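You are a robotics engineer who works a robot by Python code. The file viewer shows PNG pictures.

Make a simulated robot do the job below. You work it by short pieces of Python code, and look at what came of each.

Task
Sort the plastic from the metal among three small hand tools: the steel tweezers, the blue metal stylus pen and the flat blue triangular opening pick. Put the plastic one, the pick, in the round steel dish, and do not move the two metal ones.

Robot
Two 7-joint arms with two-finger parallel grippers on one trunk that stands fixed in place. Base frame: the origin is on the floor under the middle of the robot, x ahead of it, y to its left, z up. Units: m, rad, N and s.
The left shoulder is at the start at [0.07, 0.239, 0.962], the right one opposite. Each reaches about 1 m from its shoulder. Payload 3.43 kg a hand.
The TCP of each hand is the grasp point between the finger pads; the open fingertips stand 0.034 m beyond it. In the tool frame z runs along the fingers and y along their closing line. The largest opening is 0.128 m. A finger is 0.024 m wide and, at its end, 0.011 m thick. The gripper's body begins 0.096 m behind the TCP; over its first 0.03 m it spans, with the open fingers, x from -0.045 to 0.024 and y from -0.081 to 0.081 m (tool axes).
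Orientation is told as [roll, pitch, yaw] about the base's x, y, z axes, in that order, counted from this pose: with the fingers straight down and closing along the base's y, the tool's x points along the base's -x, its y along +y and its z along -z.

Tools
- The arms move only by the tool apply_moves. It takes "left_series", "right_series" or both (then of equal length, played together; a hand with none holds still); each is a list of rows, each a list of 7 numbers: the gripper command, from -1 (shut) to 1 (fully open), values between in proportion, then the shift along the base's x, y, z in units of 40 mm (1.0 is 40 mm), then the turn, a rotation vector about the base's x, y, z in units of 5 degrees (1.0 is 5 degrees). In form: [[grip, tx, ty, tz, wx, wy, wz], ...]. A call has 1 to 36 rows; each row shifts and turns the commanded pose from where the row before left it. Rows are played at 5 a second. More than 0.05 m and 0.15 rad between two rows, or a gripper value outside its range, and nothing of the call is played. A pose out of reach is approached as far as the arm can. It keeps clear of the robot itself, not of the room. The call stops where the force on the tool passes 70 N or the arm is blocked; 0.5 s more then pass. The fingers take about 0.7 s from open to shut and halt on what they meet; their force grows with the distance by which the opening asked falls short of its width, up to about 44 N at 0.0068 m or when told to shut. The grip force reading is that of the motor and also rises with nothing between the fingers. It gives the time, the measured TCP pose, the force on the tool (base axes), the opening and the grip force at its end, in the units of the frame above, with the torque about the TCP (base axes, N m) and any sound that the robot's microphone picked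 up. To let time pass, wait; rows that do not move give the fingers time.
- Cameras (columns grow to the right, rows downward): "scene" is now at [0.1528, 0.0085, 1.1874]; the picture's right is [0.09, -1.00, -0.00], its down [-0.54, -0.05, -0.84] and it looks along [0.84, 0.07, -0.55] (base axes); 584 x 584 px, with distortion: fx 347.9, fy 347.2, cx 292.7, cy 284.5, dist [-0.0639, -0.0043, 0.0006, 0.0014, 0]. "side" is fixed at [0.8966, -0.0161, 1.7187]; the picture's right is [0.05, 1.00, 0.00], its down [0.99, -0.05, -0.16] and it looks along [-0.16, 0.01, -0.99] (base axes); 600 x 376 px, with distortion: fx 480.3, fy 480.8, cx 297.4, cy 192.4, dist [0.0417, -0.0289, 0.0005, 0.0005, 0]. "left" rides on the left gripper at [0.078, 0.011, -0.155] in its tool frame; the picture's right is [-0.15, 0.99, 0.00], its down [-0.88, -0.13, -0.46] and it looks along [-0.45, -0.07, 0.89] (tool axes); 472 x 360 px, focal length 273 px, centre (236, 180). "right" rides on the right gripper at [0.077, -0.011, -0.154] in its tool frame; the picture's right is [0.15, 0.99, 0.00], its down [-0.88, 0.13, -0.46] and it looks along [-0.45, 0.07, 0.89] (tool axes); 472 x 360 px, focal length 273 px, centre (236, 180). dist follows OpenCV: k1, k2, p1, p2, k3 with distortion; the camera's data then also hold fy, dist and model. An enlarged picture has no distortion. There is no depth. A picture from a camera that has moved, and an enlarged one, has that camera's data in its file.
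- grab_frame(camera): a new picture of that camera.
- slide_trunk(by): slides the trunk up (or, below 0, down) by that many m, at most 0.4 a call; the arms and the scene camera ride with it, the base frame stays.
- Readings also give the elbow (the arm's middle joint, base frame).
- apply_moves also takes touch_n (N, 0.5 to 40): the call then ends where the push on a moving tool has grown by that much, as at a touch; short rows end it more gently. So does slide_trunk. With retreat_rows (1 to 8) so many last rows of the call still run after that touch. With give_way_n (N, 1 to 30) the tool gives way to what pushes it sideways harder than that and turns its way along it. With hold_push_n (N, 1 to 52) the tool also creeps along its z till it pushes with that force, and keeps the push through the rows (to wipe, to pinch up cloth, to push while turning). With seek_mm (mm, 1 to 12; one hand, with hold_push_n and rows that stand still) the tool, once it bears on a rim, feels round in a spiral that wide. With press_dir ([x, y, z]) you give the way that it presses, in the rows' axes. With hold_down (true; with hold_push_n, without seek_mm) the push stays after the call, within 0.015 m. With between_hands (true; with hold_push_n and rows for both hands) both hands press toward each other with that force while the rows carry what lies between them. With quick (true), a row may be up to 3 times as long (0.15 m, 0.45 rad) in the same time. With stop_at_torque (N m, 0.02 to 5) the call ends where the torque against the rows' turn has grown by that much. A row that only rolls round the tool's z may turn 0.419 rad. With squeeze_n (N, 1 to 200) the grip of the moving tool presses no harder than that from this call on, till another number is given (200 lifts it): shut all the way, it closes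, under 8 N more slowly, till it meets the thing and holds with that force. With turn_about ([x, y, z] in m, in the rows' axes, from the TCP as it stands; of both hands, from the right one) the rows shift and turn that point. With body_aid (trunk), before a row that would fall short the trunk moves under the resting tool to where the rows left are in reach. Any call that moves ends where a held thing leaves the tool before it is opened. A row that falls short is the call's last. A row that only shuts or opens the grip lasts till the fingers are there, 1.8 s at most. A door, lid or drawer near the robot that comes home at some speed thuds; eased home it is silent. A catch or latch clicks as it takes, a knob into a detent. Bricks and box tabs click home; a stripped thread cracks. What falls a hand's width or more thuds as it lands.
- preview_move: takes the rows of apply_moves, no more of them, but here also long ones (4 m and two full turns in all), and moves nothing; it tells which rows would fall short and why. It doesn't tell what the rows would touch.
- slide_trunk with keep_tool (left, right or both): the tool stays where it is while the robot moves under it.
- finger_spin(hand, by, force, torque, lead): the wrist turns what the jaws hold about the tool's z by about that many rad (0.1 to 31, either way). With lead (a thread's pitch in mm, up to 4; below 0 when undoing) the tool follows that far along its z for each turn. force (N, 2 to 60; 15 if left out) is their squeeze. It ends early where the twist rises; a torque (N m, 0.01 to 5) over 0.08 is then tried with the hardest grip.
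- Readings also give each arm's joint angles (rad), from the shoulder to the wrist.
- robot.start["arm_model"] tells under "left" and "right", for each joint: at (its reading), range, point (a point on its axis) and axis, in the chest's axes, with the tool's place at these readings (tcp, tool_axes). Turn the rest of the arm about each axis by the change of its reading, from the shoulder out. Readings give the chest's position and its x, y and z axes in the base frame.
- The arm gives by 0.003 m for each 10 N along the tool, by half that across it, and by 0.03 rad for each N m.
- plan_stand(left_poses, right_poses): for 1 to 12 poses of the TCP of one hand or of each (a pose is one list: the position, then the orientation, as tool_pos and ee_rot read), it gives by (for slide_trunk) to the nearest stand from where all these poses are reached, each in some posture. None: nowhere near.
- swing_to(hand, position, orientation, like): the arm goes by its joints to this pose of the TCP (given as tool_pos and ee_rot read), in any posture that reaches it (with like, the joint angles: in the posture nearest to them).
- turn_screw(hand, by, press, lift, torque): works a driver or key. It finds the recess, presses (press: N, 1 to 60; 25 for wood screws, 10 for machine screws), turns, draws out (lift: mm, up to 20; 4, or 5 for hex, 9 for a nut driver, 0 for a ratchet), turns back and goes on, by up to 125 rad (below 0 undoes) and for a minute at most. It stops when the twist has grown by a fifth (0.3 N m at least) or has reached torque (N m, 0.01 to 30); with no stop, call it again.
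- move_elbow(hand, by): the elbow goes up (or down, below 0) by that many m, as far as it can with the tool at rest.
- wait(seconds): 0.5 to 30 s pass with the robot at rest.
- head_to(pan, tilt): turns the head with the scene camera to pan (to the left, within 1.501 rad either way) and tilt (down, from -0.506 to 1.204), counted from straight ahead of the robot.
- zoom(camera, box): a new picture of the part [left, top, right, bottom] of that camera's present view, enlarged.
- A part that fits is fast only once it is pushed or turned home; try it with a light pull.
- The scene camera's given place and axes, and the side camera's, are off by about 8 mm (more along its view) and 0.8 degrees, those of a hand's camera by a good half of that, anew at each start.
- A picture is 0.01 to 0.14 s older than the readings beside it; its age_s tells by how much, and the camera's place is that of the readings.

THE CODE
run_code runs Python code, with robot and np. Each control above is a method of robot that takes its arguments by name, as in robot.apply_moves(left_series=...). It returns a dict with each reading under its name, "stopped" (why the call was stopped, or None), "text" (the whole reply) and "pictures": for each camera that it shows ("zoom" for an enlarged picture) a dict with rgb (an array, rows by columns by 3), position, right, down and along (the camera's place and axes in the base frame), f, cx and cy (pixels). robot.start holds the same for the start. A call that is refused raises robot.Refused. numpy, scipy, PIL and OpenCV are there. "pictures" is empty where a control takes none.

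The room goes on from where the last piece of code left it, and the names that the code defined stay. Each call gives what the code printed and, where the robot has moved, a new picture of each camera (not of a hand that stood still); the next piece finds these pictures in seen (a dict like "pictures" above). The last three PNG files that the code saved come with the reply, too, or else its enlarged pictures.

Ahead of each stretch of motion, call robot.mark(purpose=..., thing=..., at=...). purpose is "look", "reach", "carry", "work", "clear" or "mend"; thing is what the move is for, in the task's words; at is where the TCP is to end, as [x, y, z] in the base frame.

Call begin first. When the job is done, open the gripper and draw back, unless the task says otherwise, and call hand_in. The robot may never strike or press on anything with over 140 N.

Request:
begin()

```text
The code runs in /workdir/runs/start0.
t: 0.0
left_tool_pos: [0.596, 0.2615, 1.0936]
left_ee_rot: [-0.001, 0.001, -0.001]
left_wrist_force: [0.7, -0.1, 0.6]
left_moment: [0.0, 0.0, -0.02]
left_grip_width: 0.1281
left_gripper_force: 0.1
left_joint angles: [2.19, 0.623, -1.574, 1.36, 2.016, -2.011, 0.836]
left_elbow: [0.3692, 0.4604, 1.1763]
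right_tool_pos: [0.6564, -0.3032, 1.0315]
right_ee_rot: [0.0, 0.001, 0.001]
right_wrist_force: [-0.2, -0.2, 0.9]
right_moment: [-0.01, -0.01, -0.02]
right_grip_width: 0.1279
right_gripper_force: 0.0
right_joint angles: [2.007, 0.639, -1.471, 1.253, -1.333, 2.011, -2.456]
right_elbow: [0.3959, -0.4688, 1.12]
trunk travel left (down, up): [-0.443, 0.497]
chest position: [0.0056, -0.0, 0.962]
chest axes: [[1.0, 0.0, -0.0044], [0.0, 1.0, 0.0001], [0.0044, -0.0001, 1.0]]
head pan, tilt: [0.089, 0.572]
at 0 s; pictures: scene, right, left, side
```

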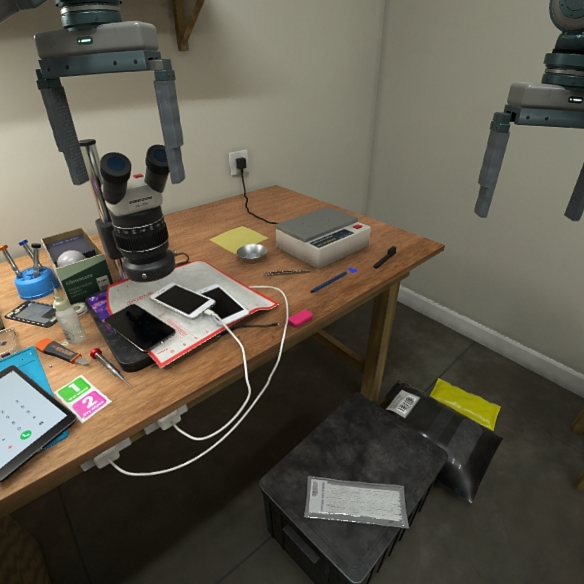

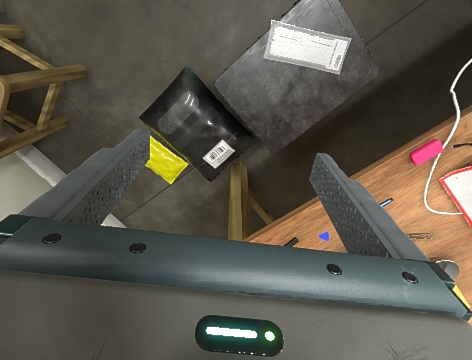

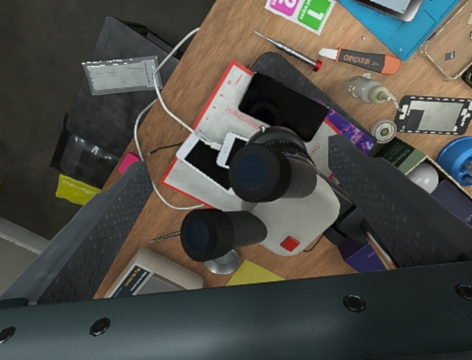

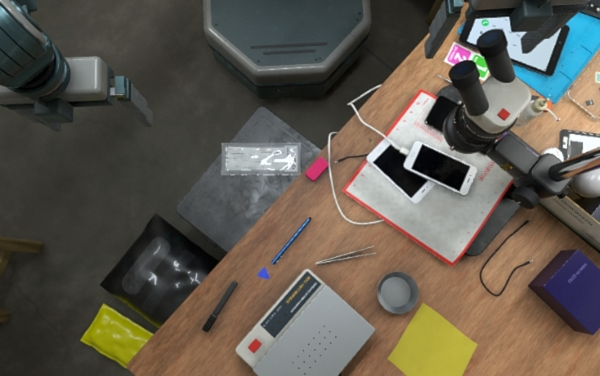

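```python
print(robot.start.keys())
for k,v in robot.start['pictures'].items():
    print(k,{a:b for a,b in v.items() if a!='rgb'})
z1=robot.zoom(camera="scene",box=[300,230,400,330])
z2=robot.zoom(camera="side",box=[230,220,330,320])
z3=robot.zoom(camera="right",box=[285,200,365,280])
for z in (z1,z2,z3):
    print(z['text']); print({a:(b if a!='rgb' else b.shape) for a,b in z['pictures']['zoom'].items()})
print(robot.start['arm_model'])
```

```text
dict_keys(['stopped', 'text', 't', 'left_tool_pos', 'left_ee_rot', 'left_wrist_force', 'left_moment', 'left_grip_width', 'left_gripper_force', 'left_joint angles', 'left_elbow', 'right_tool_pos', 'right_ee_rot', 'right_wrist_force', 'right_moment', 'right_grip_width', 'right_gripper_force', 'right_joint angles', 'right_elbow', 'trunk travel left (down, up)', 'chest position', 'chest axes', 'head pan, tilt', 'pictures', 'arm_model'])
scene {'position': array([0.1528, 0.0085, 1.1874]), 'right': array([ 8.800e-02, -9.961e-01, -5.000e-04]), 'down': array([-0.5429, -0.0476, -0.8385]), 'along': array([ 0.8352,  0.0741, -0.545 ]), 'f': 347.9, 'cx': 292.7, 'cy': 284.5, 'fy': 347.2, 'dist': array([-0.0639, -0.0043,  0.0006,  0.0014,  0.    ]), 'model': 'radial', 'age_s': 0.044}
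right {'position': array([ 0.5795, -0.3128,  1.1851]), 'right': array([-1.472e-01,  9.891e-01, -6.000e-04]), 'down': array([0.8805, 0.1313, 0.4555]), 'along': array([ 0.4506,  0.0665, -0.8902]), 'f': 272.9, 'cx': 236.0, 'cy': 180.0, 'age_s': 0.044}
left {'position': array([0.5187, 0.2724, 1.2492]), 'right': array([ 1.477e-01,  9.891e-01, -3.000e-04]), 'down': array([ 0.8812, -0.1315,  0.4541]), 'along': array([ 0.4491, -0.0673, -0.891 ]), 'f': 272.9, 'cx': 236.0, 'cy': 180.0, 'age_s': 0.036}
side {'position': array([ 0.8966, -0.0161,  1.7187]), 'right': array([0.0534, 0.9986, 0.    ]), 'down': array([ 0.9852, -0.0527, -0.163 ]), 'along': array([-0.1628,  0.0087, -0.9866]), 'f': 480.3, 'cx': 297.4, 'cy': 192.4, 'fy': 480.8, 'dist': array([ 0.0417, -0.0289,  0.0005,  0.0005,  0.    ]), 'model': 'radial', 'age_s': 0.06}
5.79 times; it has an f, cx and cy of its own
{'position': array([0.1528, 0.0085, 1.1874]), 'right': array([ 8.800e-02, -9.961e-01, -5.000e-04]), 'down': array([-0.5429, -0.0476, -0.8385]), 'along': array([ 0.8352,  0.0741, -0.545 ]), 'f': 2014.2, 'cx': -41.8, 'cy': 318.3, 'age_s': 0.044, 'rgb': (584, 584, 3)}
3.78 times; it has an f, cx and cy of its own
{'position': array([ 0.8966, -0.0161,  1.7187]), 'right': array([0.0534, 0.9986, 0.    ]), 'down': array([ 0.9852, -0.0527, -0.163 ]), 'along': array([-0.1628,  0.0087, -0.9866]), 'f': 1817.3, 'cx': 365.6, 'cy': -104.4, 'age_s': 0.06, 'rgb': (377, 600, 3)}
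4.50 times; it has an f, cx and cy of its own
{'position': array([ 0.5795, -0.3128,  1.1851]), 'right': array([-1.472e-01,  9.891e-01, -6.000e-04]), 'down': array([0.8805, 0.1313, 0.4555]), 'along': array([ 0.4506,  0.0665, -0.8902]), 'f': 1228.2, 'cx': -164.5, 'cy': -90.0, 'age_s': 0.044, 'rgb': (360, 472, 3)}
{'left': {'at': [2.19091, 0.62396, -1.57464, 1.35961, 2.01533, -2.01062, 0.83601], 'range': [[-1.15192, 2.96706], [-0.40143, 2.56563], [-2.56563, 2.56563], [0.03491, 2.51327], [-2.86234, 2.86234], [-2.00713, 2.00713], [-3.00197, 3.00197]], 'point': [[0.0658, 0.1634, 0.0006], [0.0658, 0.2395, 0.0006], [0.1504, 0.3146, 0.0616], [0.3634, 0.4633, 0.215], [0.4462, 0.4152, 0.2742], [0.5843, 0.2616, 0.3727], [0.5847, 0.2616, 0.3177]], 'axis': [[0.0, -1.0, 0.0001], [-0.5847, 0.0001, 0.8112], [-0.6584, -0.5842, -0.4745], [0.5829, 0.003, -0.8125], [-0.6035, 0.6711, -0.4305], [-0.7418, -0.6706, -0.0054], [-0.0075, 0.0002, 1.0]], 'slides': [False, False, False, False, False, False, False], 'tcp': [0.5861, 0.2616, 0.1367], 'tool_axes': [[-1.0, -0.0003, -0.0075], [-0.0003, 1.0, -0.0002], [0.0075, -0.0002, -1.0]]}, 'right': {'at': [2.00626, 0.63827, -1.47096, 1.25262, -1.33308, 2.01149, -2.45603], 'range': [[-1.15192, 2.96706], [-0.40143, 2.56563], [-2.56563, 2.56563], [0.03491, 2.51327], [-2.86234, 2.86234], [-2.00713, 2.00713], [-3.00197, 3.00197]], 'point': [[0.0658, -0.1632, 0.0007], [0.0658, -0.2394, 0.0007], [0.1592, -0.3159, 0.0446], [0.3932, -0.4685, 0.1584], [0.4857, -0.4334, 0.2121], [0.6452, -0.3023, 0.311], [0.6456, -0.3023, 0.256]], 'axis': [[0.0, -1.0, 0.0001], [0.4259, -0.0001, -0.9048], [0.7267, -0.5957, 0.3421], [-0.4774, -0.0799, 0.875], [0.6965, 0.5727, 0.4323], [-0.6331, 0.7741, -0.0056], [0.0085, -0.0003, -1.0]], 'slides': [False, False, False, False, False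, False, False], 'tcp': [0.6472, -0.3024, 0.075], 'tool_axes': [[-1.0, 0.0, -0.0085], [0.0, 1.0, -0.0003], [0.0085, -0.0003, -1.0]]}}
at 0 s; pictures: 002_zoom.png, 003_zoom.png, 004_zoom.png
```

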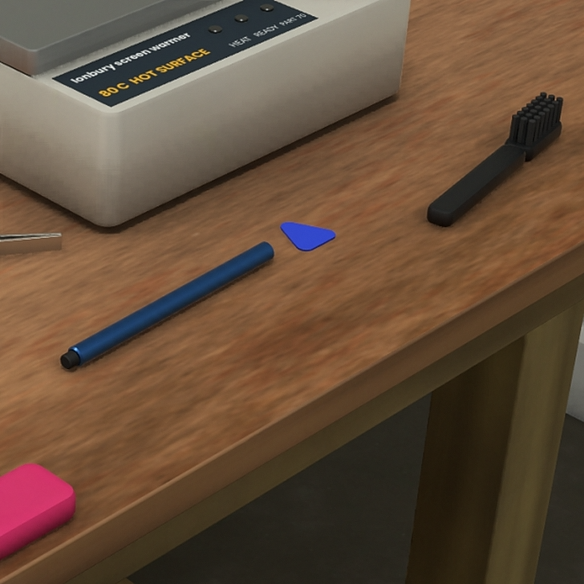

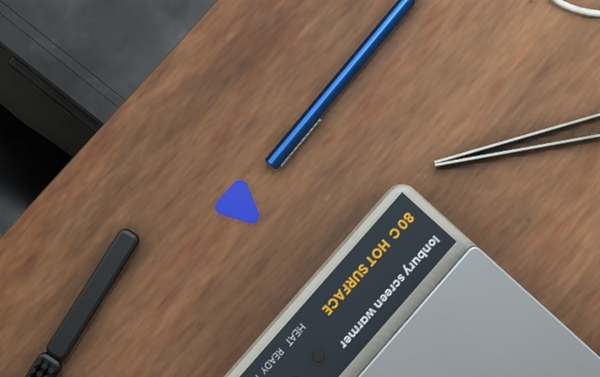

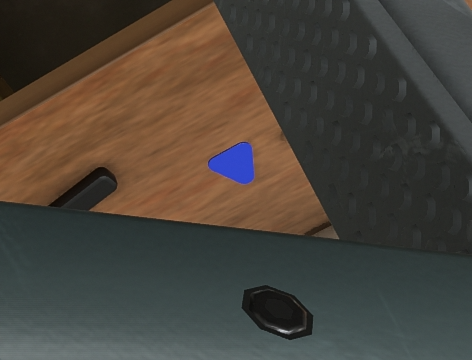

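```python
import cv2
from PIL import Image
def ray(p,u,v):
    if 'dist' in p and p.get('dist') is not None:
        K=np.array([[p['f'],0,p['cx']],[0,p.get('fy',p['f']),p['cy']],[0,0,1]])
        x,y=cv2.undistortPoints(np.array([[[u,v]]],float),K,np.array(p['dist']))[0,0]
    else:
        x=(u-p['cx'])/p['f']; y=(v-p['cy'])/p['f']
    d=p['along']+x*p['right']+y*p['down']
    return np.array(p['position']),d/np.linalg.norm(d)
def tri(rs):
    A=np.zeros((3,3));b=np.zeros(3)
    for o,d in rs:
        M=np.eye(3)-np.outer(d,d);A+=M;b+=M@o
    X=np.linalg.solve(A,b)
    return X,[np.linalg.norm(np.cross(X-o,d)) for o,d in rs]
def onz(p,u,v,z):
    o,d=ray(p,u,v); return o+d*(z-o[2])/d[2]
def proj(p,X):
    r=np.array(X)-p['position'];z=r@p['along']
    return np.array([p['cx']+p['f']*(r@p['right'])/z,p['cy']+p['f']*(r@p['down'])/z])
def bluemask(p):
    a=p['rgb'].astype(int)
    m=((a[...,2]>140)&(a[...,2]-a[...,1]>70)&(a[...,2]-a[...,0]>70)).astype(np.uint8)
    n,l,st,c=cv2.connectedComponentsWithStats(m)
    return n,l,st,c
Z=[z['pictures']['zoom'] for z in (z1,z2,z3)]
cs=[]
for p,g in zip(Z,[(307,236),(238,203),(235,163)]):
    n,l,st,c=bluemask(p)
    i=l[g[1],g[0]];print(st[i],c[i]);cs.append(c[i])
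rs=[ray(p,*c) for p,c in zip(Z,cs)]
print(tri(rs));print(tri(rs[:2]),tri(rs[1:]),tri([rs[0],rs[2]]))
z4=robot.zoom(camera="scene",box=[205,205,305,305])
z5=robot.zoom(camera="side",box=[345,245,445,345])
z6=robot.zoom(camera="left",box=[140,205,260,305])
```

```text
[281 222  54  28 900] [306.28666667 234.83888889]
[ 216  180   43   43 1165] [237.87296137 203.00944206]
[ 209  143   45   41 1239] [235.         163.22921711]
(array([ 0.89922257, -0.08064956,  0.74904858]), [np.float64(0.00707946126585331), np.float64(0.003736916380437138), np.float64(0.004446279971710977)])
(array([ 0.89703294, -0.07829888,  0.75242486]), [np.float64(0.004876366174847183), np.float64(0.004876366174847165)]) (array([ 0.89771339, -0.08462454,  0.74982789]), [np.float64(0.0016240547087049242), np.float64(0.0016240547087050877)]) (array([ 0.9087456 , -0.07750958,  0.74158652]), [np.float64(0.0042298071233869495), np.float64(0.004229807123386729)])
at 0 s; pictures: 005_zoom.png, 006_zoom.png, 007_zoom.png
```

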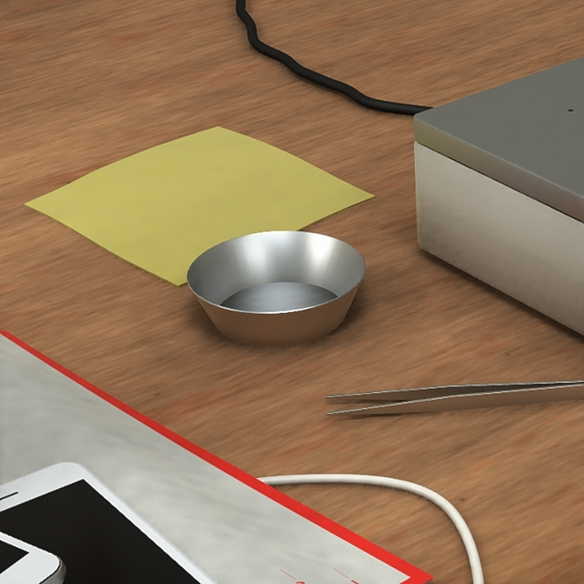

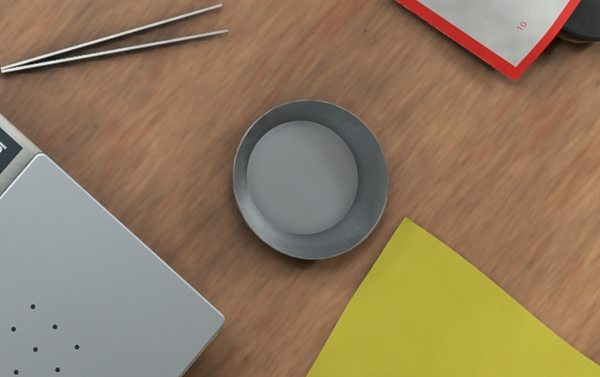

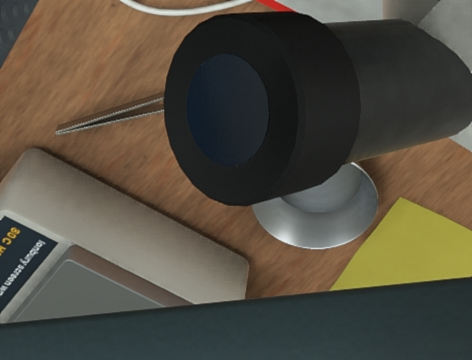

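```python
np.set_printoptions(precision=4,suppress=True)
Z+= [z['pictures']['zoom'] for z in (z4,z5,z6)]
zt=0.75
def outline(p,g,zt):
    n,l,st,c=bluemask(p);i=l[int(g[1]),int(g[0])]
    cn=cv2.findContours((l==i).astype(np.uint8),cv2.RETR_EXTERNAL,cv2.CHAIN_APPROX_NONE)[0][0][:,0]
    return np.array([onz(p,u,v,zt) for u,v in cn])
for p,g in zip(Z[:3],cs):
    P=outline(p,g,zt)[:,:2];c=onz(p,*g,zt)[:2]
    print(c)
    print([ (a,round(1000*np.max((P-c)@[np.cos(np.radians(a)),np.sin(np.radians(a))]),1)) for a in range(0,360,10)])
S=Z[1]
for n,uv,z in [('stylus end',(272,163),.755),('stylus mid',(400,10),.755),('brush end',(128,237),.755),('warm corner',(400,184),.80),('warm edge',(226,375),.80),('edge1',(217,0),.75),('edge2',(0,240),.75),('tweez',(435,163),.755)]:
    print(n,onz(S,*uv,z))
print('dish rim',tri([ray(Z[3],277,271),ray(Z[4],310,180)]),tri([ray(Z[5],314,197),ray(Z[4],310,180)]))
print('rim',onz(Z[4],233,180,.775),onz(Z[4],388,180,.775),'floor',onz(Z[4],247,178,.752),onz(Z[4],358,178,.752))
print('tw',tri([ray(Z[0],61,238),ray(Z[1],435,163),ray(Z[5],57,131)]))
print('note corner',tri([ray(Z[3],179,285),ray(Z[4],406,217),ray(Z[5],401,197)]))
print('warmer top',tri([ray(Z[3],415,115),ray(Z[4],225,318)]), tri([ray(Z[0],105,112),ray(Z[1],400,186)]))
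def ortho(p,c,zt,half=0.12,n=720):
    xs=np.linspace(half,-half,n)
    X=np.stack(np.broadcast_arrays(c[0]+xs[:,None],c[1]+xs[None,:],zt),-1)-p['position']
    z=X@p['along']
    u=p['cx']+p['f']*(X@p['right'])/z;v=p['cy']+p['f']*(X@p['down'])/z
    return cv2.remap(p['rgb'],u.astype('f4'),v.astype('f4'),cv2.INTER_CUBIC)
z7=robot.zoom(camera="side",box=[235,240,295,300])['pictures']['zoom']
z8=robot.zoom(camera="scene",box=[333,250,373,290])['pictures']['zoom']
Image.fromarray(ortho(z7,(.898,-.084),.75,.06)).save('o.png')
Image.fromarray(z8['rgb']).save('p.png')
```

```text
[ 0.9009 -0.0738]
[(0, np.float64(10.3)), (10, np.float64(11.4)), (20, np.float64(12.2)), (30, np.float64(12.7)), (40, np.float64(13.1)), (50, np.float64(13.1)), (60, np.float64(12.7)), (70, np.float64(12.2)), (80, np.float64(11.5)), (90, np.float64(10.4)), (100, np.float64(9.3)), (110, np.float64(8.0)), (120, np.float64(8.7)), (130, np.float64(9.8)), (140, np.float64(10.7)), (150, np.float64(11.3)), (160, np.float64(11.9)), (170, np.float64(12.1)), (180, np.float64(11.9)), (190, np.float64(11.6)), (200, np.float64(11.1)), (210, np.float64(10.4)), (220, np.float64(9.4)), (230, np.float64(8.9)), (240, np.float64(9.8)), (250, np.float64(10.7)), (260, np.float64(11.4)), (270, np.float64(11.8)), (280, np.float64(12.1)), (290, np.float64(12.0)), (300, np.float64(11.7)), (310, np.float64(11.2)), (320, np.float64(10.4)), (330, np.float64(9.2)), (340, np.float64(8.3)), (350, np.float64(8.9))]
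[ 0.8967 -0.0833]
[(0, np.float64(10.2)), (10, np.float64(11.4)), (20, np.float64(12.2)), (30, np.float64(12.8)), (40, np.float64(13.0)), (50, np.float64(13.1)), (60, np.float64(12.8)), (70, np.float64(12.3)), (80, np.float64(11.4)), (90, np.float64(10.3)), (100, np.float64(9.2)), (110, np.float64(7.8)), (120, np.float64(8.9)), (130, np.float64(9.8)), (140, np.float64(10.7)), (150, np.float64(11.4)), (160, np.float64(11.9)), (170, np.float64(12.0)), (180, np.float64(11.9)), (190, np.float64(11.7)), (200, np.float64(11.0)), (210, np.float64(10.3)), (220, np.float64(9.4)), (230, np.float64(9.4)), (240, np.float64(10.3)), (250, np.float64(11.0)), (260, np.float64(11.4)), (270, np.float64(11.6)), (280, np.float64(11.9)), (290, np.float64(11.8)), (300, np.float64(11.4)), (310, np.float64(10.8)), (320, np.float64(10.0)), (330, np.float64(8.9)), (340, np.float64(7.8)), (350, np.float64(9.0))]
[ 0.8987 -0.0859]
[(0, np.float64(10.3)), (10, np.float64(11.3)), (20, np.float64(12.2)), (30, np.float64(12.8)), (40, np.float64(12.9)), (50, np.float64(12.9)), (60, np.float64(12.6)), (70, np.float64(12.1)), (80, np.float64(11.3)), (90, np.float64(10.2)), (100, np.float64(9.0)), (110, np.float64(7.7)), (120, np.float64(8.6)), (130, np.float64(9.6)), (140, np.float64(10.5)), (150, np.float64(11.2)), (160, np.float64(11.6)), (170, np.float64(11.8)), (180, np.float64(11.6)), (190, np.float64(11.2)), (200, np.float64(10.9)), (210, np.float64(10.2)), (220, np.float64(9.3)), (230, np.float64(9.1)), (240, np.float64(10.1)), (250, np.float64(10.8)), (260, np.float64(11.4)), (270, np.float64(11.6)), (280, np.float64(11.6)), (290, np.float64(11.5)), (300, np.float64(11.3)), (310, np.float64(10.7)), (320, np.float64(9.8)), (330, np.float64(8.9)), (340, np.float64(7.8)), (350, np.float64(9.1))]
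stylus end [ 0.877  -0.0642  0.755 ]
stylus mid [0.8001 0.0074 0.755 ]
brush end [ 0.9111 -0.1409  0.755 ]
warm corner [0.8917 0.0014 0.8   ]
warm edge [ 0.9796 -0.0892  0.8   ]
edge1 [ 0.7891 -0.09    0.75  ]
edge2 [ 0.9091 -0.2086  0.75  ]
tweez [0.8815 0.0212 0.755 ]
dish rim (array([0.9455, 0.1801, 0.7673]), [np.float64(0.004765828564054298), np.float64(0.004765828564054325)]) (array([0.9461, 0.1739, 0.784 ]), [np.float64(0.002136438784209668), np.float64(0.0021364387842096413)])
rim [0.9436 0.1346 0.775 ] [0.9478 0.2133 0.775 ] floor [0.9441 0.1456 0.752 ] [0.9472 0.2034 0.752 ]
tw (array([0.8833, 0.0242, 0.7598]), [np.float64(0.0077468803154620795), np.float64(0.003681656917536422), np.float64(0.006973979871610334)])
note corner (array([0.9704, 0.2298, 0.7537]), [np.float64(0.009724665697698738), np.float64(0.0043017528839333794), np.float64(0.010109662378896326)])
warmer top (array([1.0054, 0.1237, 0.8191]), [np.float64(0.00508893065882943), np.float64(0.005088930658829421)]) (array([0.8927, 0.0074, 0.8086]), [np.float64(0.006310298571361206), np.float64(0.006310298571361193)])
at 0 s; pictures: o.png, p.png
```

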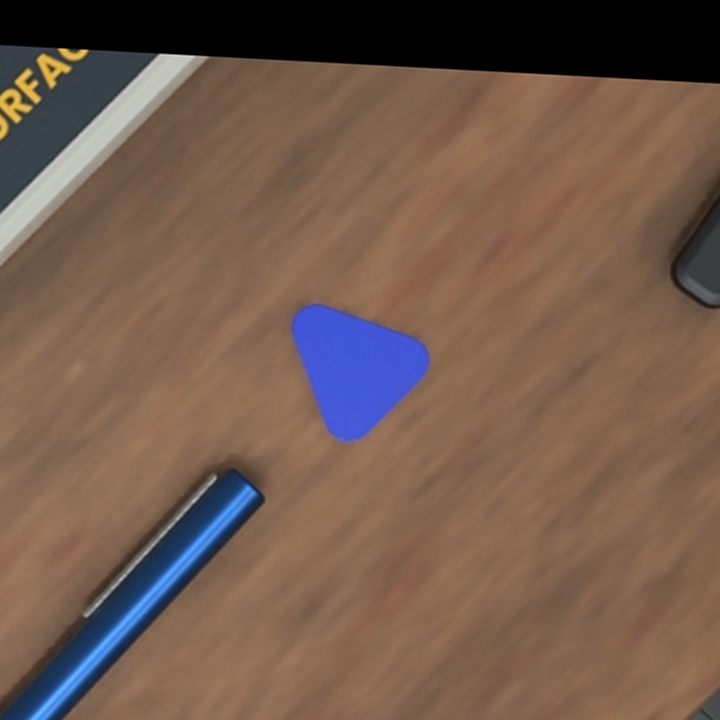

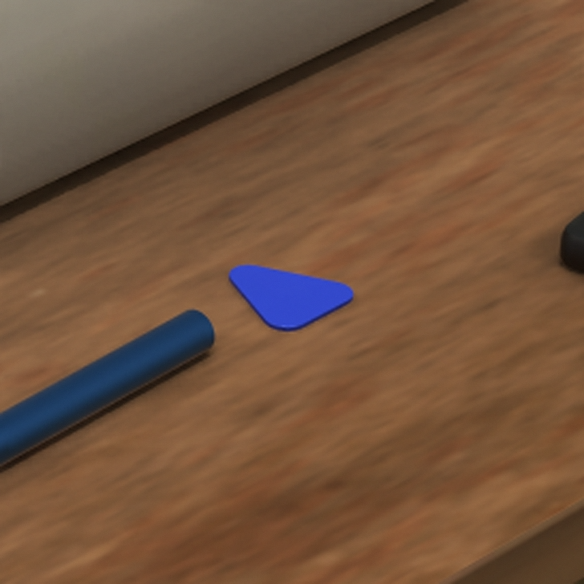

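```python
from scipy.spatial.transform import Rotation as Rot
R0=np.diag([-1.,1,-1])
def Rtool(e): return Rot.from_euler('xyz',e).as_matrix()@R0
def pose(tip,yaw,tilt):
    e=[0,-np.radians(tilt),np.radians(yaw)]
    R=Rtool(e); return list(np.array(tip)-0.034*R[:,2])+e
pk=np.array([.898,-.084,.75]);di=np.array([.946,.174,.76])
for hand,pt,yaw in [('right',pk,20),('right',pk,-45),('left',pk,-45),('right',di,25),('left',di,-45),('left',di,0)]:
    for tilt in range(0,66,5):
        try:
            r=robot.plan_stand(**{hand+'_poses':[[float(x) for x in pose(pt,yaw,tilt)]]})
            if r.get('by') is not None:
                print(hand,pt,yaw,tilt,r['text']);break
        except Exception as ex: print(ex);break
    else: print(hand,pt,yaw,'none',r['text'])
a=robot.zoom(camera="scene",box=[455,160,525,230])
b=robot.zoom(camera="side",box=[95,65,165,135])
c=robot.zoom(camera="right",box=[295,140,375,220])
```

```text
right [ 0.898 -0.084  0.75 ] 20 30 by: 0.0
right [ 0.898 -0.084  0.75 ] -45 none by: None
left [ 0.898 -0.084  0.75 ] -45 45 by: 0.0
right [0.946 0.174 0.76 ] 25 65 by: 0.0
left [0.946 0.174 0.76 ] -45 55 by: 0.0
left [0.946 0.174 0.76 ] 0 35 by: 0.0
at 0 s; pictures: scene, side, 075_zoom.png, 076_zoom.png, 077_zoom.png
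```

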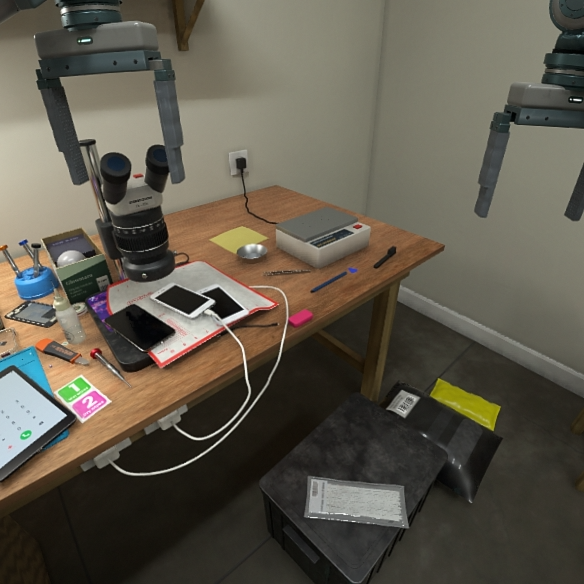

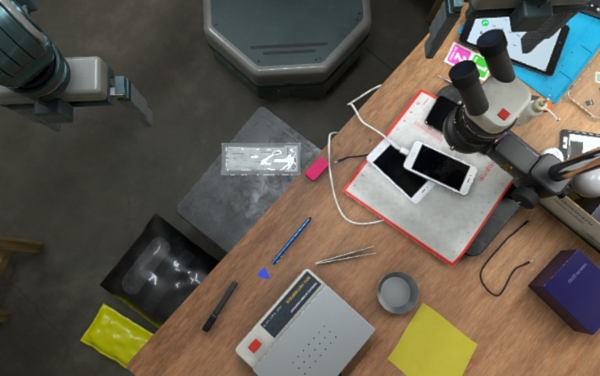

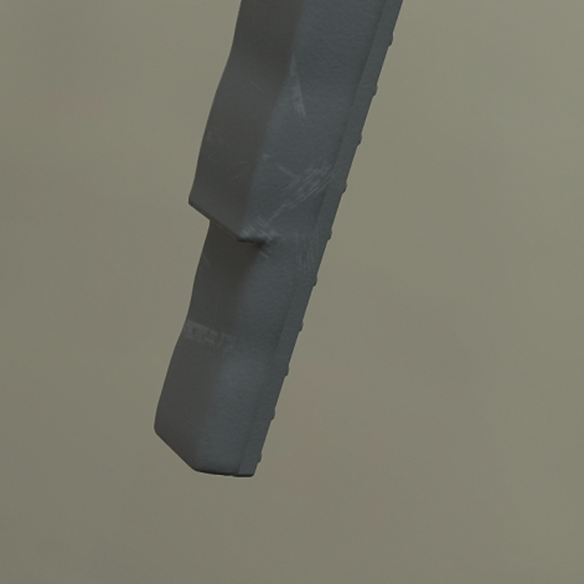

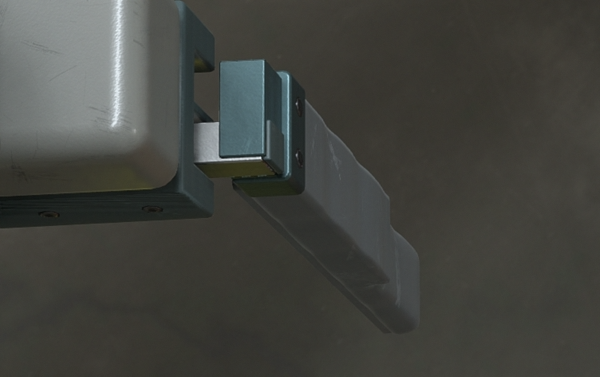

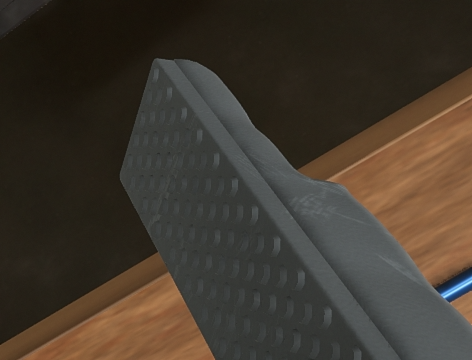

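```python
P0=robot.start['pictures']
print('eyepiece R',tri([ray(P0['scene'],157,156),ray(P0['side'],463,73),ray(P0['left'],200,235)]))
print('eyepiece L',tri([ray(P0['scene'],115,164),ray(P0['side'],492,41),ray(P0['left'],256,173)]))
print('mat corner',tri([ray(P0['scene'],277,306),ray(P0['side'],343,191)]))
print('phone corner',tri([ray(P0['scene'],248,312),ray(P0['side'],367,159)]))
def Rg(yaw,tilt,flip=True):
    R=Rtool([0,-np.radians(tilt),np.radians(yaw)])
    return R@np.diag([-1.,-1,1]) if flip else R
def eul(R): return Rot.from_matrix(R@R0.T).as_euler('xyz')
def corner_tcp(c,R): # lower pad corner (tool x=-0.012) at c
    return np.array(c)-R@np.array([-0.012,0,0.034])
def mkrows(poses,p0,Ra,grips):
    rows=[];p=np.array(p0);R=Ra
    for (q,Q),g in zip(poses,grips):
        rows.append([float(g)]+[float(x) for x in (q-p)/0.04]+[float(x) for x in np.degrees(Rot.from_matrix(Q@R.T).as_rotvec())/5]);p=q;R=Q
    return rows
for pt,yaw,rng in [(pk,20,range(22,34)),(di,25,range(54,68)),(di-[.008,.004,0],25,range(50,68))]:
    for tilt in rng:
        R=Rg(yaw,tilt)
        r=robot.plan_stand(right_poses=[[float(x) for x in list(corner_tcp(pt,R))+list(eul(R))]])
        if r.get('by') is not None: print(pt,yaw,tilt,r['text']);break
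p0=np.array(robot.start['right_tool_pos']);Ra=Rtool(robot.start['right_ee_rot'])
for sgn in (1,-1):
    N=26;poses=[]
    pe=corner_tcp(pk+[0,0,.05],Rg(20,30))
    for i in range(1,N+1):
        s=i/N
        R=Rg(20*s,30*s,False)@Rot.from_euler('z',sgn*np.pi*s).as_matrix()
        poses.append((p0+(pe-p0)*s,R))
    poses.append((corner_tcp(pk,Rg(20,30)),Rg(20,30)))
    poses.append((corner_tcp(pk+[0,0,.04],Rg(20,30)),Rg(20,30)))
    poses.append((corner_tcp([.85,0,.8],Rg(22,40)),Rg(22,40)))
    poses.append((corner_tcp(di+[0,0,.04],Rg(25,64)),Rg(25,64)))
    poses.append((corner_tcp(di,Rg(25,64)),Rg(25,64)))
    try:
        r=robot.preview_move(right_series=mkrows(poses,p0,Ra,[0]*40));print(sgn,r['text'],r.keys())
    except Exception as ex: print(sgn,ex)
```

```text
eyepiece R (array([0.6357, 0.2324, 1.0832]), [np.float64(0.010848382756262556), np.float64(0.003952653533734334), np.float64(0.008932528184857439)])
eyepiece L (array([0.5928, 0.2766, 1.0814]), [np.float64(0.006849901815283286), np.float64(0.0031731114449754013), np.float64(0.006993999255479497)])
mat corner (array([0.7383, 0.0898, 0.7489]), [np.float64(0.003971325434166517), np.float64(0.003971325434166509)])
phone corner (array([0.6798, 0.1392, 0.7744]), [np.float64(0.0033340299044902753), np.float64(0.0033340299044902293)])
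[ 0.898 -0.084  0.75 ] 20 28 by: 0.0
[0.946 0.174 0.76 ] 25 65 by: -0.1
[0.938 0.17  0.76 ] 25 62 by: -0.1
1 every row is in reach dict_keys(['stopped', 'text', 'every row is in reach', 'pictures'])
-1 right hand would fall short: row 5, 6, 7, 8, 9, 10, 11, 12, 13, 14, 15, 16, 17, 18, 19, 20, 21, 22, 23, 24, 25, 26, 27, 28, 29, 30, 31 (row 5: joint 7 at its end (1 is at the shoulder); short by 0.01 m and 0.087 rad; another posture of the arm reaches the last pose; with body_aid the robot looks for a place from which the rows are in reach) dict_keys(['stopped', 'text', 'right hand would fall short', 'pictures'])
at 0 s; pictures: scene, side
```

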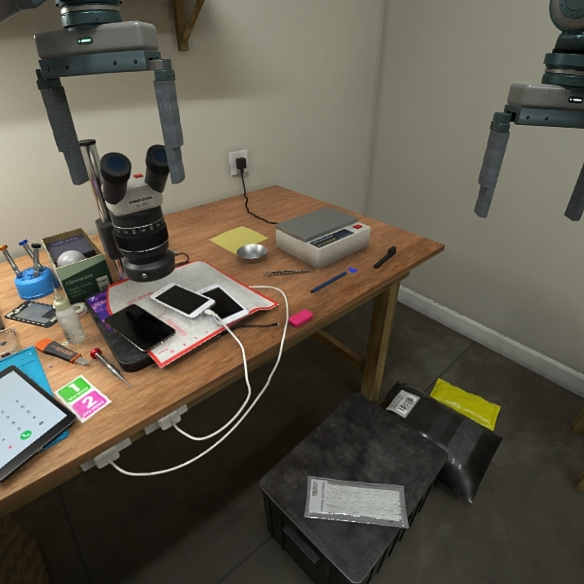

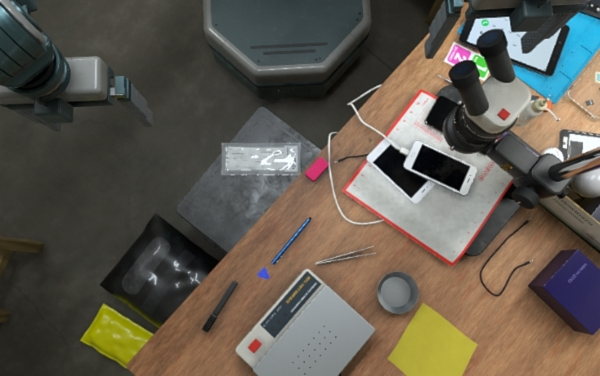

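```python
from scipy.spatial.transform import Slerp
def show(r):
    print({k:r[k] for k in ['stopped','t','right_tool_pos','right_ee_rot','right_wrist_force','right_moment','right_grip_width','right_gripper_force','right_joint angles','right_elbow','left_tool_pos','left_wrist_force','chest position'] if k in r})
def gcmd(w): return 2*w/0.128-1
u=np.array([np.cos(np.radians(20)),np.sin(np.radians(20)),0]);w=np.array([-u[1],u[0],0])
RG=Rg(20,29)
pe=corner_tcp(np.array([.898,-.0845,.78])-0.002*u-0.002*w,RG)
N=28;ts=np.arange(1,N+1)
v=np.minimum(np.minimum(ts,N+1-ts)/5,1.0);ss=np.cumsum(v)/v.sum()
poses=[(p0+(pe-p0)*np.array([s,s,s**1.3]),Rg(20*s,29*s,False)@Rot.from_euler('z',np.pi*s).as_matrix()) for s in ss]
rows=mkrows(poses,p0,Ra,[gcmd(0.128+(0.029-0.128)*min(1,s*1.2)) for s in ss])
print(np.max(np.linalg.norm(np.array(rows)[:,4:],axis=1))*5)
pv=robot.preview_move(right_series=rows);print(pv['text'])
if 'every row is in reach' in pv['text']:
    robot.mark(purpose="reach",thing="the flat blue triangular opening pick",at=[float(x) for x in pe])
    r=robot.apply_moves(right_series=rows);show(r)
    cp,cR=poses[-1]
```

```text
6.867684266052589
every row is in reach
{'stopped': None, 't': 6.8, 'right_tool_pos': [0.8898, -0.0902, 0.8146], 'right_ee_rot': [0.004, 0.507, -2.791], 'right_wrist_force': [0.5, 0.7, 0.1], 'right_moment': [0.02, 0.04, 0.0], 'right_grip_width': 0.0291, 'right_gripper_force': 0.0, 'right_joint angles': [1.768, 0.225, -1.854, 0.899, -1.438, 1.023, 0.339], 'right_elbow': [0.4885, -0.3051, 1.0365], 'left_tool_pos': [0.5953, 0.2624, 1.0938], 'left_wrist_force': [0.3, -0.1, -1.3], 'chest position': [0.0051, 0.0011, 0.9616]}
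at 7 s; pictures: scene, right, side
```

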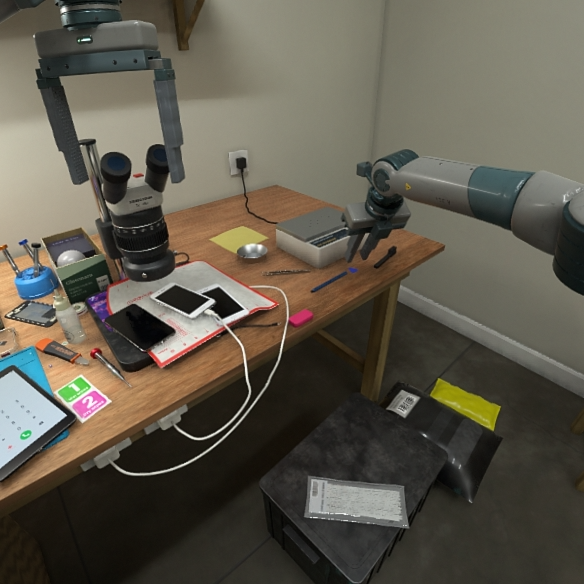

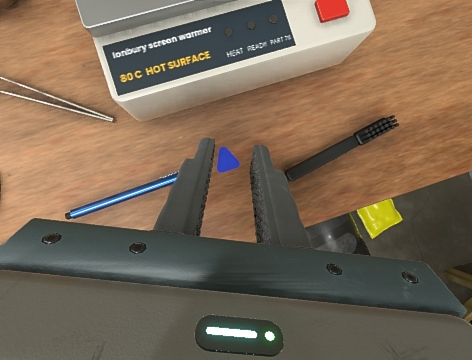

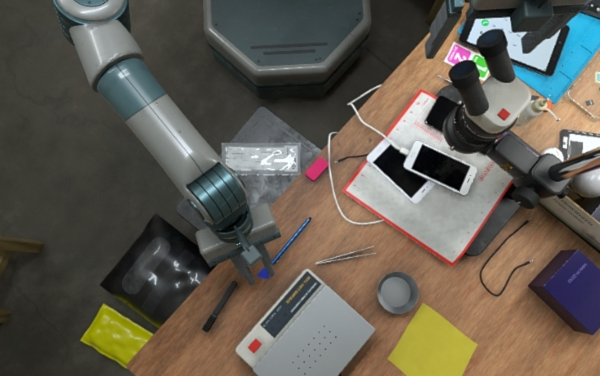

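```python
def corners(r):
    R=Rtool(r['right_ee_rot']);p=np.array(r['right_tool_pos']);h=r['right_grip_width']/2
    return {(sx,sy):p+R@np.array([sx*.012,sy*h,.034]) for sx in (1,-1) for sy in (-1,1)}
def annot(p,r,name,k=2):
    im=cv2.resize(p['rgb'],None,fx=k,fy=k,interpolation=cv2.INTER_CUBIC)
    for key,X in corners(r).items():
        q=proj(p,X);print(name,key,q*k);cv2.circle(im,tuple(int(round(a)) for a in q*k),3,(255,0,0) if key[0]<0 else (0,255,0),-1)
    Image.fromarray(im).save(name+'.png')
h1=robot.zoom(camera="right",box=[190,120,280,190])['pictures']['zoom']
s1=robot.zoom(camera="scene",box=[325,230,385,290])['pictures']['zoom']
d1=robot.zoom(camera="side",box=[230,240,295,305])['pictures']['zoom']
annot(h1,r,'h');annot(s1,r,'s');annot(d1,r,'d')
n,l,st,c=bluemask(h1);i=1+np.argmax(st[1:,4]);ch=c[i];print(st[i],ch)
print(tri([ray(h1,*ch),rs[2]]),onz(h1,*ch,.75),h1['position'])
print(corners(r)); r1=r
```

```text
h (1, -1) [325.7779 215.8814]
h (1, 1) [733.1763 273.6194]
h (-1, -1) [286.2398 521.8962]
h (-1, 1) [672.9833 573.8184]
s (1, -1) [516.2319 461.0636]
s (1, 1) [730.7858 432.4222]
s (-1, -1) [574.8439 621.8212]
s (-1, 1) [791.6827 591.6217]
d (1, -1) [696.5527 472.2023]
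d (1, 1) [531.3735 543.3269]
d (-1, -1) [651.6741 352.6304]
d (-1, 1) [489.0131 422.3771]
[ 145  140  111  129 9138] [190.6486 209.6784]
(array([ 0.9061, -0.0783,  0.7381]), [np.float64(0.0019098210105857971), np.float64(0.0019098210105859305)]) [ 0.9036 -0.077   0.75  ] [ 0.8786 -0.0796  0.9872]
{(1, -1): array([ 0.9102, -0.0674,  0.7907]), (1, 1): array([ 0.9202, -0.0947,  0.7908]), (-1, -1): array([ 0.8905, -0.0746,  0.779 ]), (-1, 1): array([ 0.9005, -0.1019,  0.7791])}
at 7 s; pictures: h.png, s.png, d.png
```

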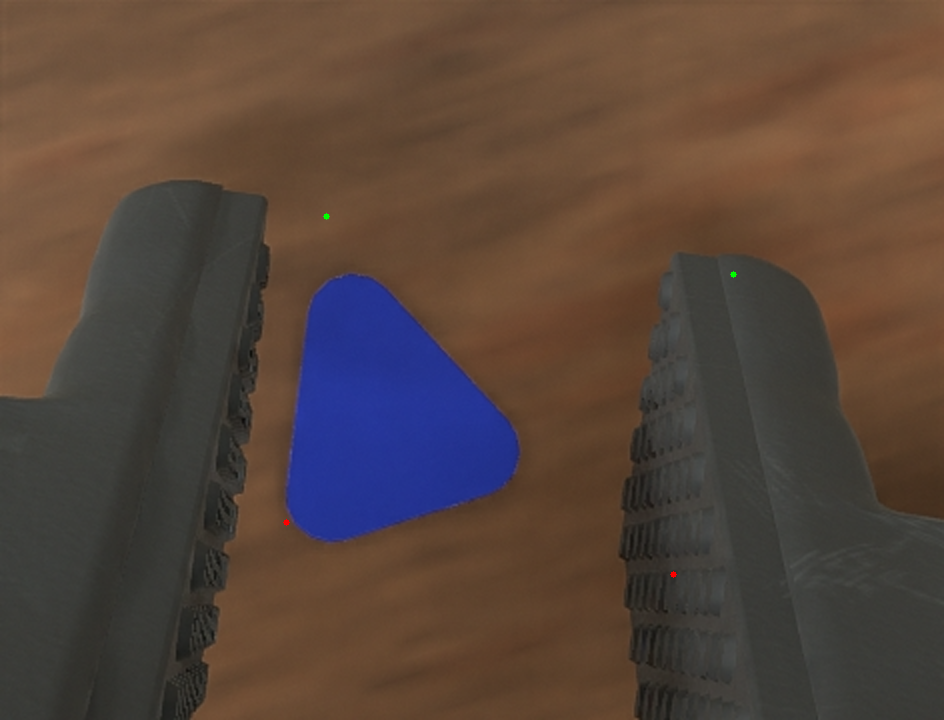

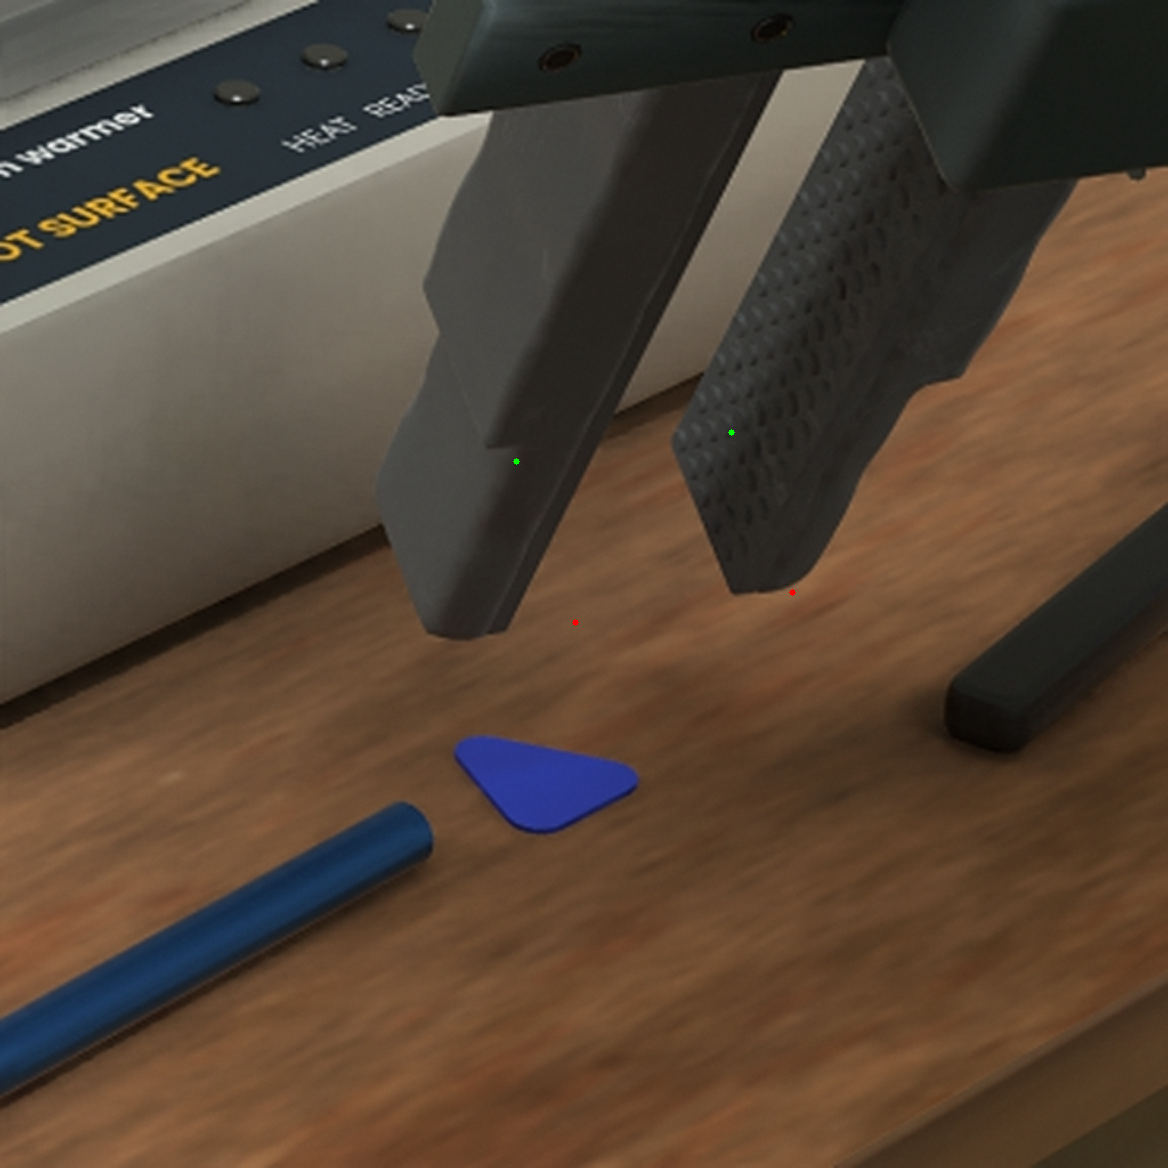

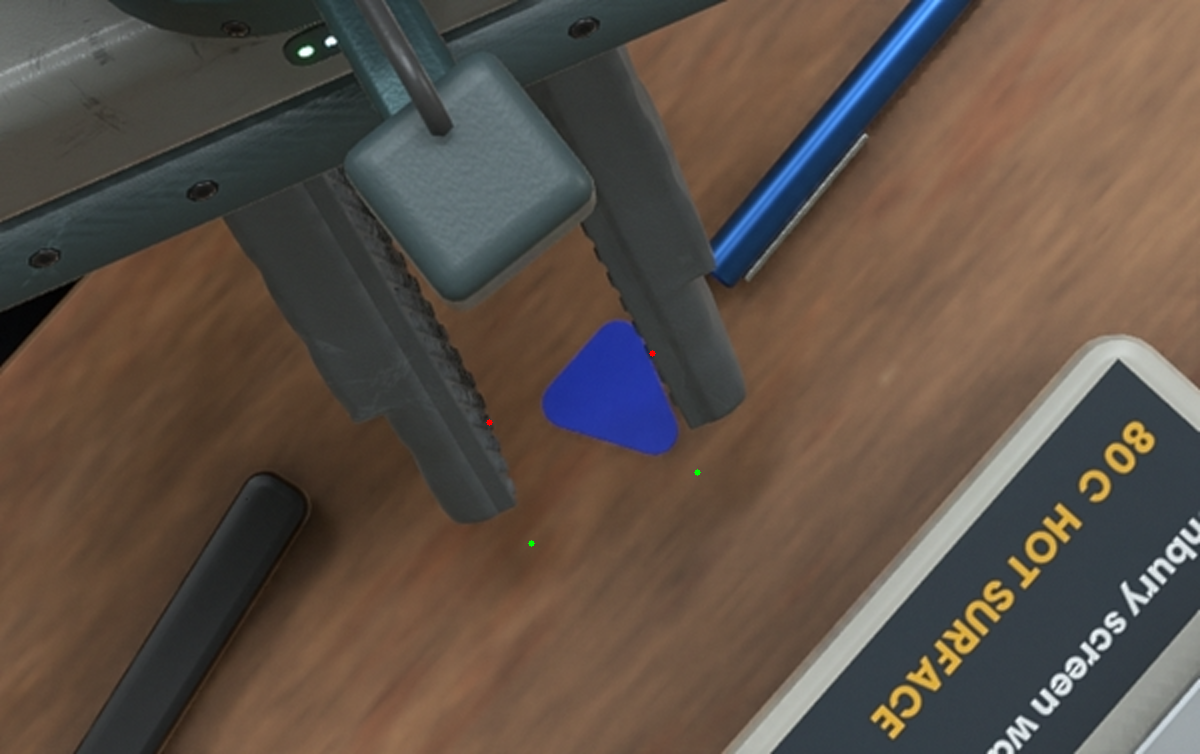

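```python
def fixrot(p,pairs):
    a=np.mean([ray(p,*uv)[1] for uv,X in pairs],0);b=np.mean([(X-p['position'])/np.linalg.norm(X-p['position']) for uv,X in pairs],0)
    a/=np.linalg.norm(a);b/=np.linalg.norm(b)
    C=np.stack([p['right'],p['down'],p['along']],1)
    return C.T@Rot.from_rotvec(np.cross(a,b)).as_matrix()@C
def fixed(p,D):
    C=np.stack([p['right'],p['down'],p['along']],1)@D
    q=dict(p);q['right'],q['down'],q['along']=C.T;return q
C=corners(r1)
Dh=fixrot(h1,[((133,98),C[1,-1]),((338.5,126.5),C[1,1])])
Ds=fixrot(s1,[((335.5,219),C[1,1]),((367,297),C[-1,1]),((253,315.5),C[-1,-1]),((253,315.5),C[-1,-1])])
Dd=fixrot(d1,[((346,214.5),C[1,-1]),((258.5,252),C[1,1])])
def pickmask(p):
    a=p['rgb'].astype(int)
    m=((a[...,2]-a[...,1]>45)&(a[...,2]-a[...,0]>35)&(a[...,1]-a[...,0]<30)).astype(np.uint8)
    n,l,st,c=cv2.connectedComponentsWithStats(m);i=1+np.argmax(st[1:,4])
    cn=cv2.findContours((l==i).astype(np.uint8),cv2.RETR_EXTERNAL,cv2.CHAIN_APPROX_NONE)[0][0][:,0]
    return c[i],cn
F=[fixed(h1,Dh),fixed(s1,Ds),fixed(d1,Dd)]
rr=[ray(p,*pickmask(p)[0]) for p in F]
print([pickmask(p)[0] for p in F])
X,e=tri(rr);print(X,e,tri(rr[:2]),tri(rr[1:]))
print('with start view',tri([rr[0],ray(fixed(Z[2],Dh),*cs[2])]))
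for p in F:
    c,cn=pickmask(p);P=np.array([onz(p,a,b,X[2]) for a,b in cn]);U=P@u;W=P@w
    vert=U[W<W.min()+0.0004].mean()
    sel=(W>W.max()-0.0015)&(U>U.min()+.004)&(U<U.max()-.004)
    k=np.polyfit(U[sel],W[sel],1)
    print('u range',U.min(),U.max(),'vertex u',vert,'w',W.min(),np.polyval(k,vert),'flat ang',np.degrees(k[0]),'grip pt',vert*u+(W.min()+np.polyval(k,vert))/2*w)
m=(C[-1,1]+C[-1,-1])/2;print(m,m@u,m@w)
print(cp,r1['right_tool_pos'])
```

```text
[array([192.1956, 209.602 ]), array([270.6945, 390.183 ]), array([306.3711, 196.2878])]
[ 0.9041 -0.0821  0.7496] [np.float64(0.0004914868535665366), np.float64(0.00010858613575859475), np.float64(0.00045195706012182376)] (array([ 0.9046, -0.0822,  0.7492]), [np.float64(9.867400113734605e-05), np.float64(9.867400113729796e-05)]) (array([ 0.9037, -0.082 ,  0.7498]), [np.float64(3.691690563506428e-05), np.float64(3.691690563503698e-05)])
with start view (array([ 0.9008, -0.079 ,  0.7576]), [np.float64(0.004291153462696029), np.float64(0.0042911534626960185)])
u range 0.811070050790721 0.8338004513563534 vertex u 0.8202713118575445 w -0.398265289522238 -0.3791719410602758 flat ang 0.21965728825133043 grip pt [ 0.9038 -0.0847  0.    ]
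u range 0.8097824296625962 0.8340700181309854 vertex u 0.8205295325667894 w -0.39858395807620406 -0.37815031564508167 flat ang 0.46715724968829503 grip pt [ 0.9039 -0.0843  0.    ]
u range 0.8097870193641519 0.8334984168877274 vertex u 0.8192478323568259 w -0.3982100221958071 -0.37830047187171784 flat ang 0.4768351393673545 grip pt [ 0.9026 -0.0846  0.    ]
[ 0.8955 -0.0883  0.7791] 0.8113068161844882 -0.3892166085900194
[ 0.8912 -0.0891  0.8156] [0.8898, -0.0902, 0.8146]
at 7 s; pictures: none, as the robot has not moved
```

```python
def go(p,R,n,g,ease=True,**kw):
    global cp,cR
    ts=np.arange(1,n+1);v=np.minimum(np.minimum(ts,n+1-ts)/3,1.0) if ease else np.ones(n);ss=np.cumsum(v)/v.sum()
    rv=Rot.from_matrix(R@cR.T).as_rotvec()
    poses=[(cp+(p-cp)*s,Rot.from_rotvec(rv*s).as_matrix()@cR) for s in ss]
    rows=mkrows(poses,cp,cR,[g]*n)
    pv=robot.preview_move(right_series=rows)
    assert 'every row is in reach' in pv['text'],pv['text']
    r=robot.apply_moves(right_series=rows,**kw);show(r);cp,cR=poses[-1]
    return r
G=0.8197*u-0.3885*w+[0,0,.749]
d=G-m
pv=robot.preview_move(right_series=mkrows([(cp+d-[0,0,.002],cR)],cp,cR,[0]));print(pv['text'])
if 'every row is in reach' in pv['text']:
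    robot.mark(purpose="reach",thing="the flat blue triangular opening pick",at=[float(x) for x in corner_tcp(G,RG)])
    r=go(cp+d+[0,0,.006],cR,5,gcmd(.029))
    h2=fixed(robot.zoom(camera="right",box=[190,120,280,190])['pictures']['zoom'],Dh)
    s2=fixed(robot.zoom(camera="scene",box=[325,240,385,300])['pictures']['zoom'],Ds)
    d2=fixed(robot.zoom(camera="side",box=[230,240,295,305])['pictures']['zoom'],Dd)
    annot(h2,r,'h');annot(s2,r,'s');annot(d2,r,'d');C=corners(r);m=(C[-1,1]+C[-1,-1])/2;print(C,m@u,m@w)
```

```text
every row is in reach
{'stopped': None, 't': 8.2, 'right_tool_pos': [0.8984, -0.0842, 0.7914], 'right_ee_rot': [0.004, 0.507, -2.791], 'right_wrist_force': [-0.2, -0.2, -0.2], 'right_moment': [0.02, -0.01, 0.0], 'right_grip_width': 0.0291, 'right_gripper_force': 0.0, 'right_joint angles': [1.728, 0.195, -1.854, 0.843, -1.443, 1.0, 0.314], 'right_elbow': [0.4907, -0.2949, 1.019], 'left_tool_pos': [0.5955, 0.2625, 1.0936], 'left_wrist_force': [-0.6, 0.1, 0.2], 'chest position': [0.0053, 0.0012, 0.9616]}
h (1, -1) [241.5646 168.9813]
h (1, 1) [653.2638 228.4032]
h (-1, -1) [203.5712 479.5229]
h (-1, 1) [594.1106 532.0545]
s (1, -1) [385.4359 399.3354]
s (1, 1) [594.826  370.5462]
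s (-1, -1) [441.7573 557.6794]
s (-1, 1) [653.3021 527.3401]
d (1, -1) [732.5595 478.4661]
d (1, 1) [571.4395 547.7876]
d (-1, -1) [688.0916 361.1329]
d (-1, 1) [529.3464 429.1561]
{(1, -1): array([ 0.9188, -0.0614,  0.7675]), (1, 1): array([ 0.9288, -0.0887,  0.7676]), (-1, -1): array([ 0.8991, -0.0686,  0.7558]), (-1, 1): array([ 0.9091, -0.0959,  0.7559])} 0.8214402935832009 -0.3865198260979046
at 8 s; pictures: scene, right, side, h.png, s.png, d.png
```

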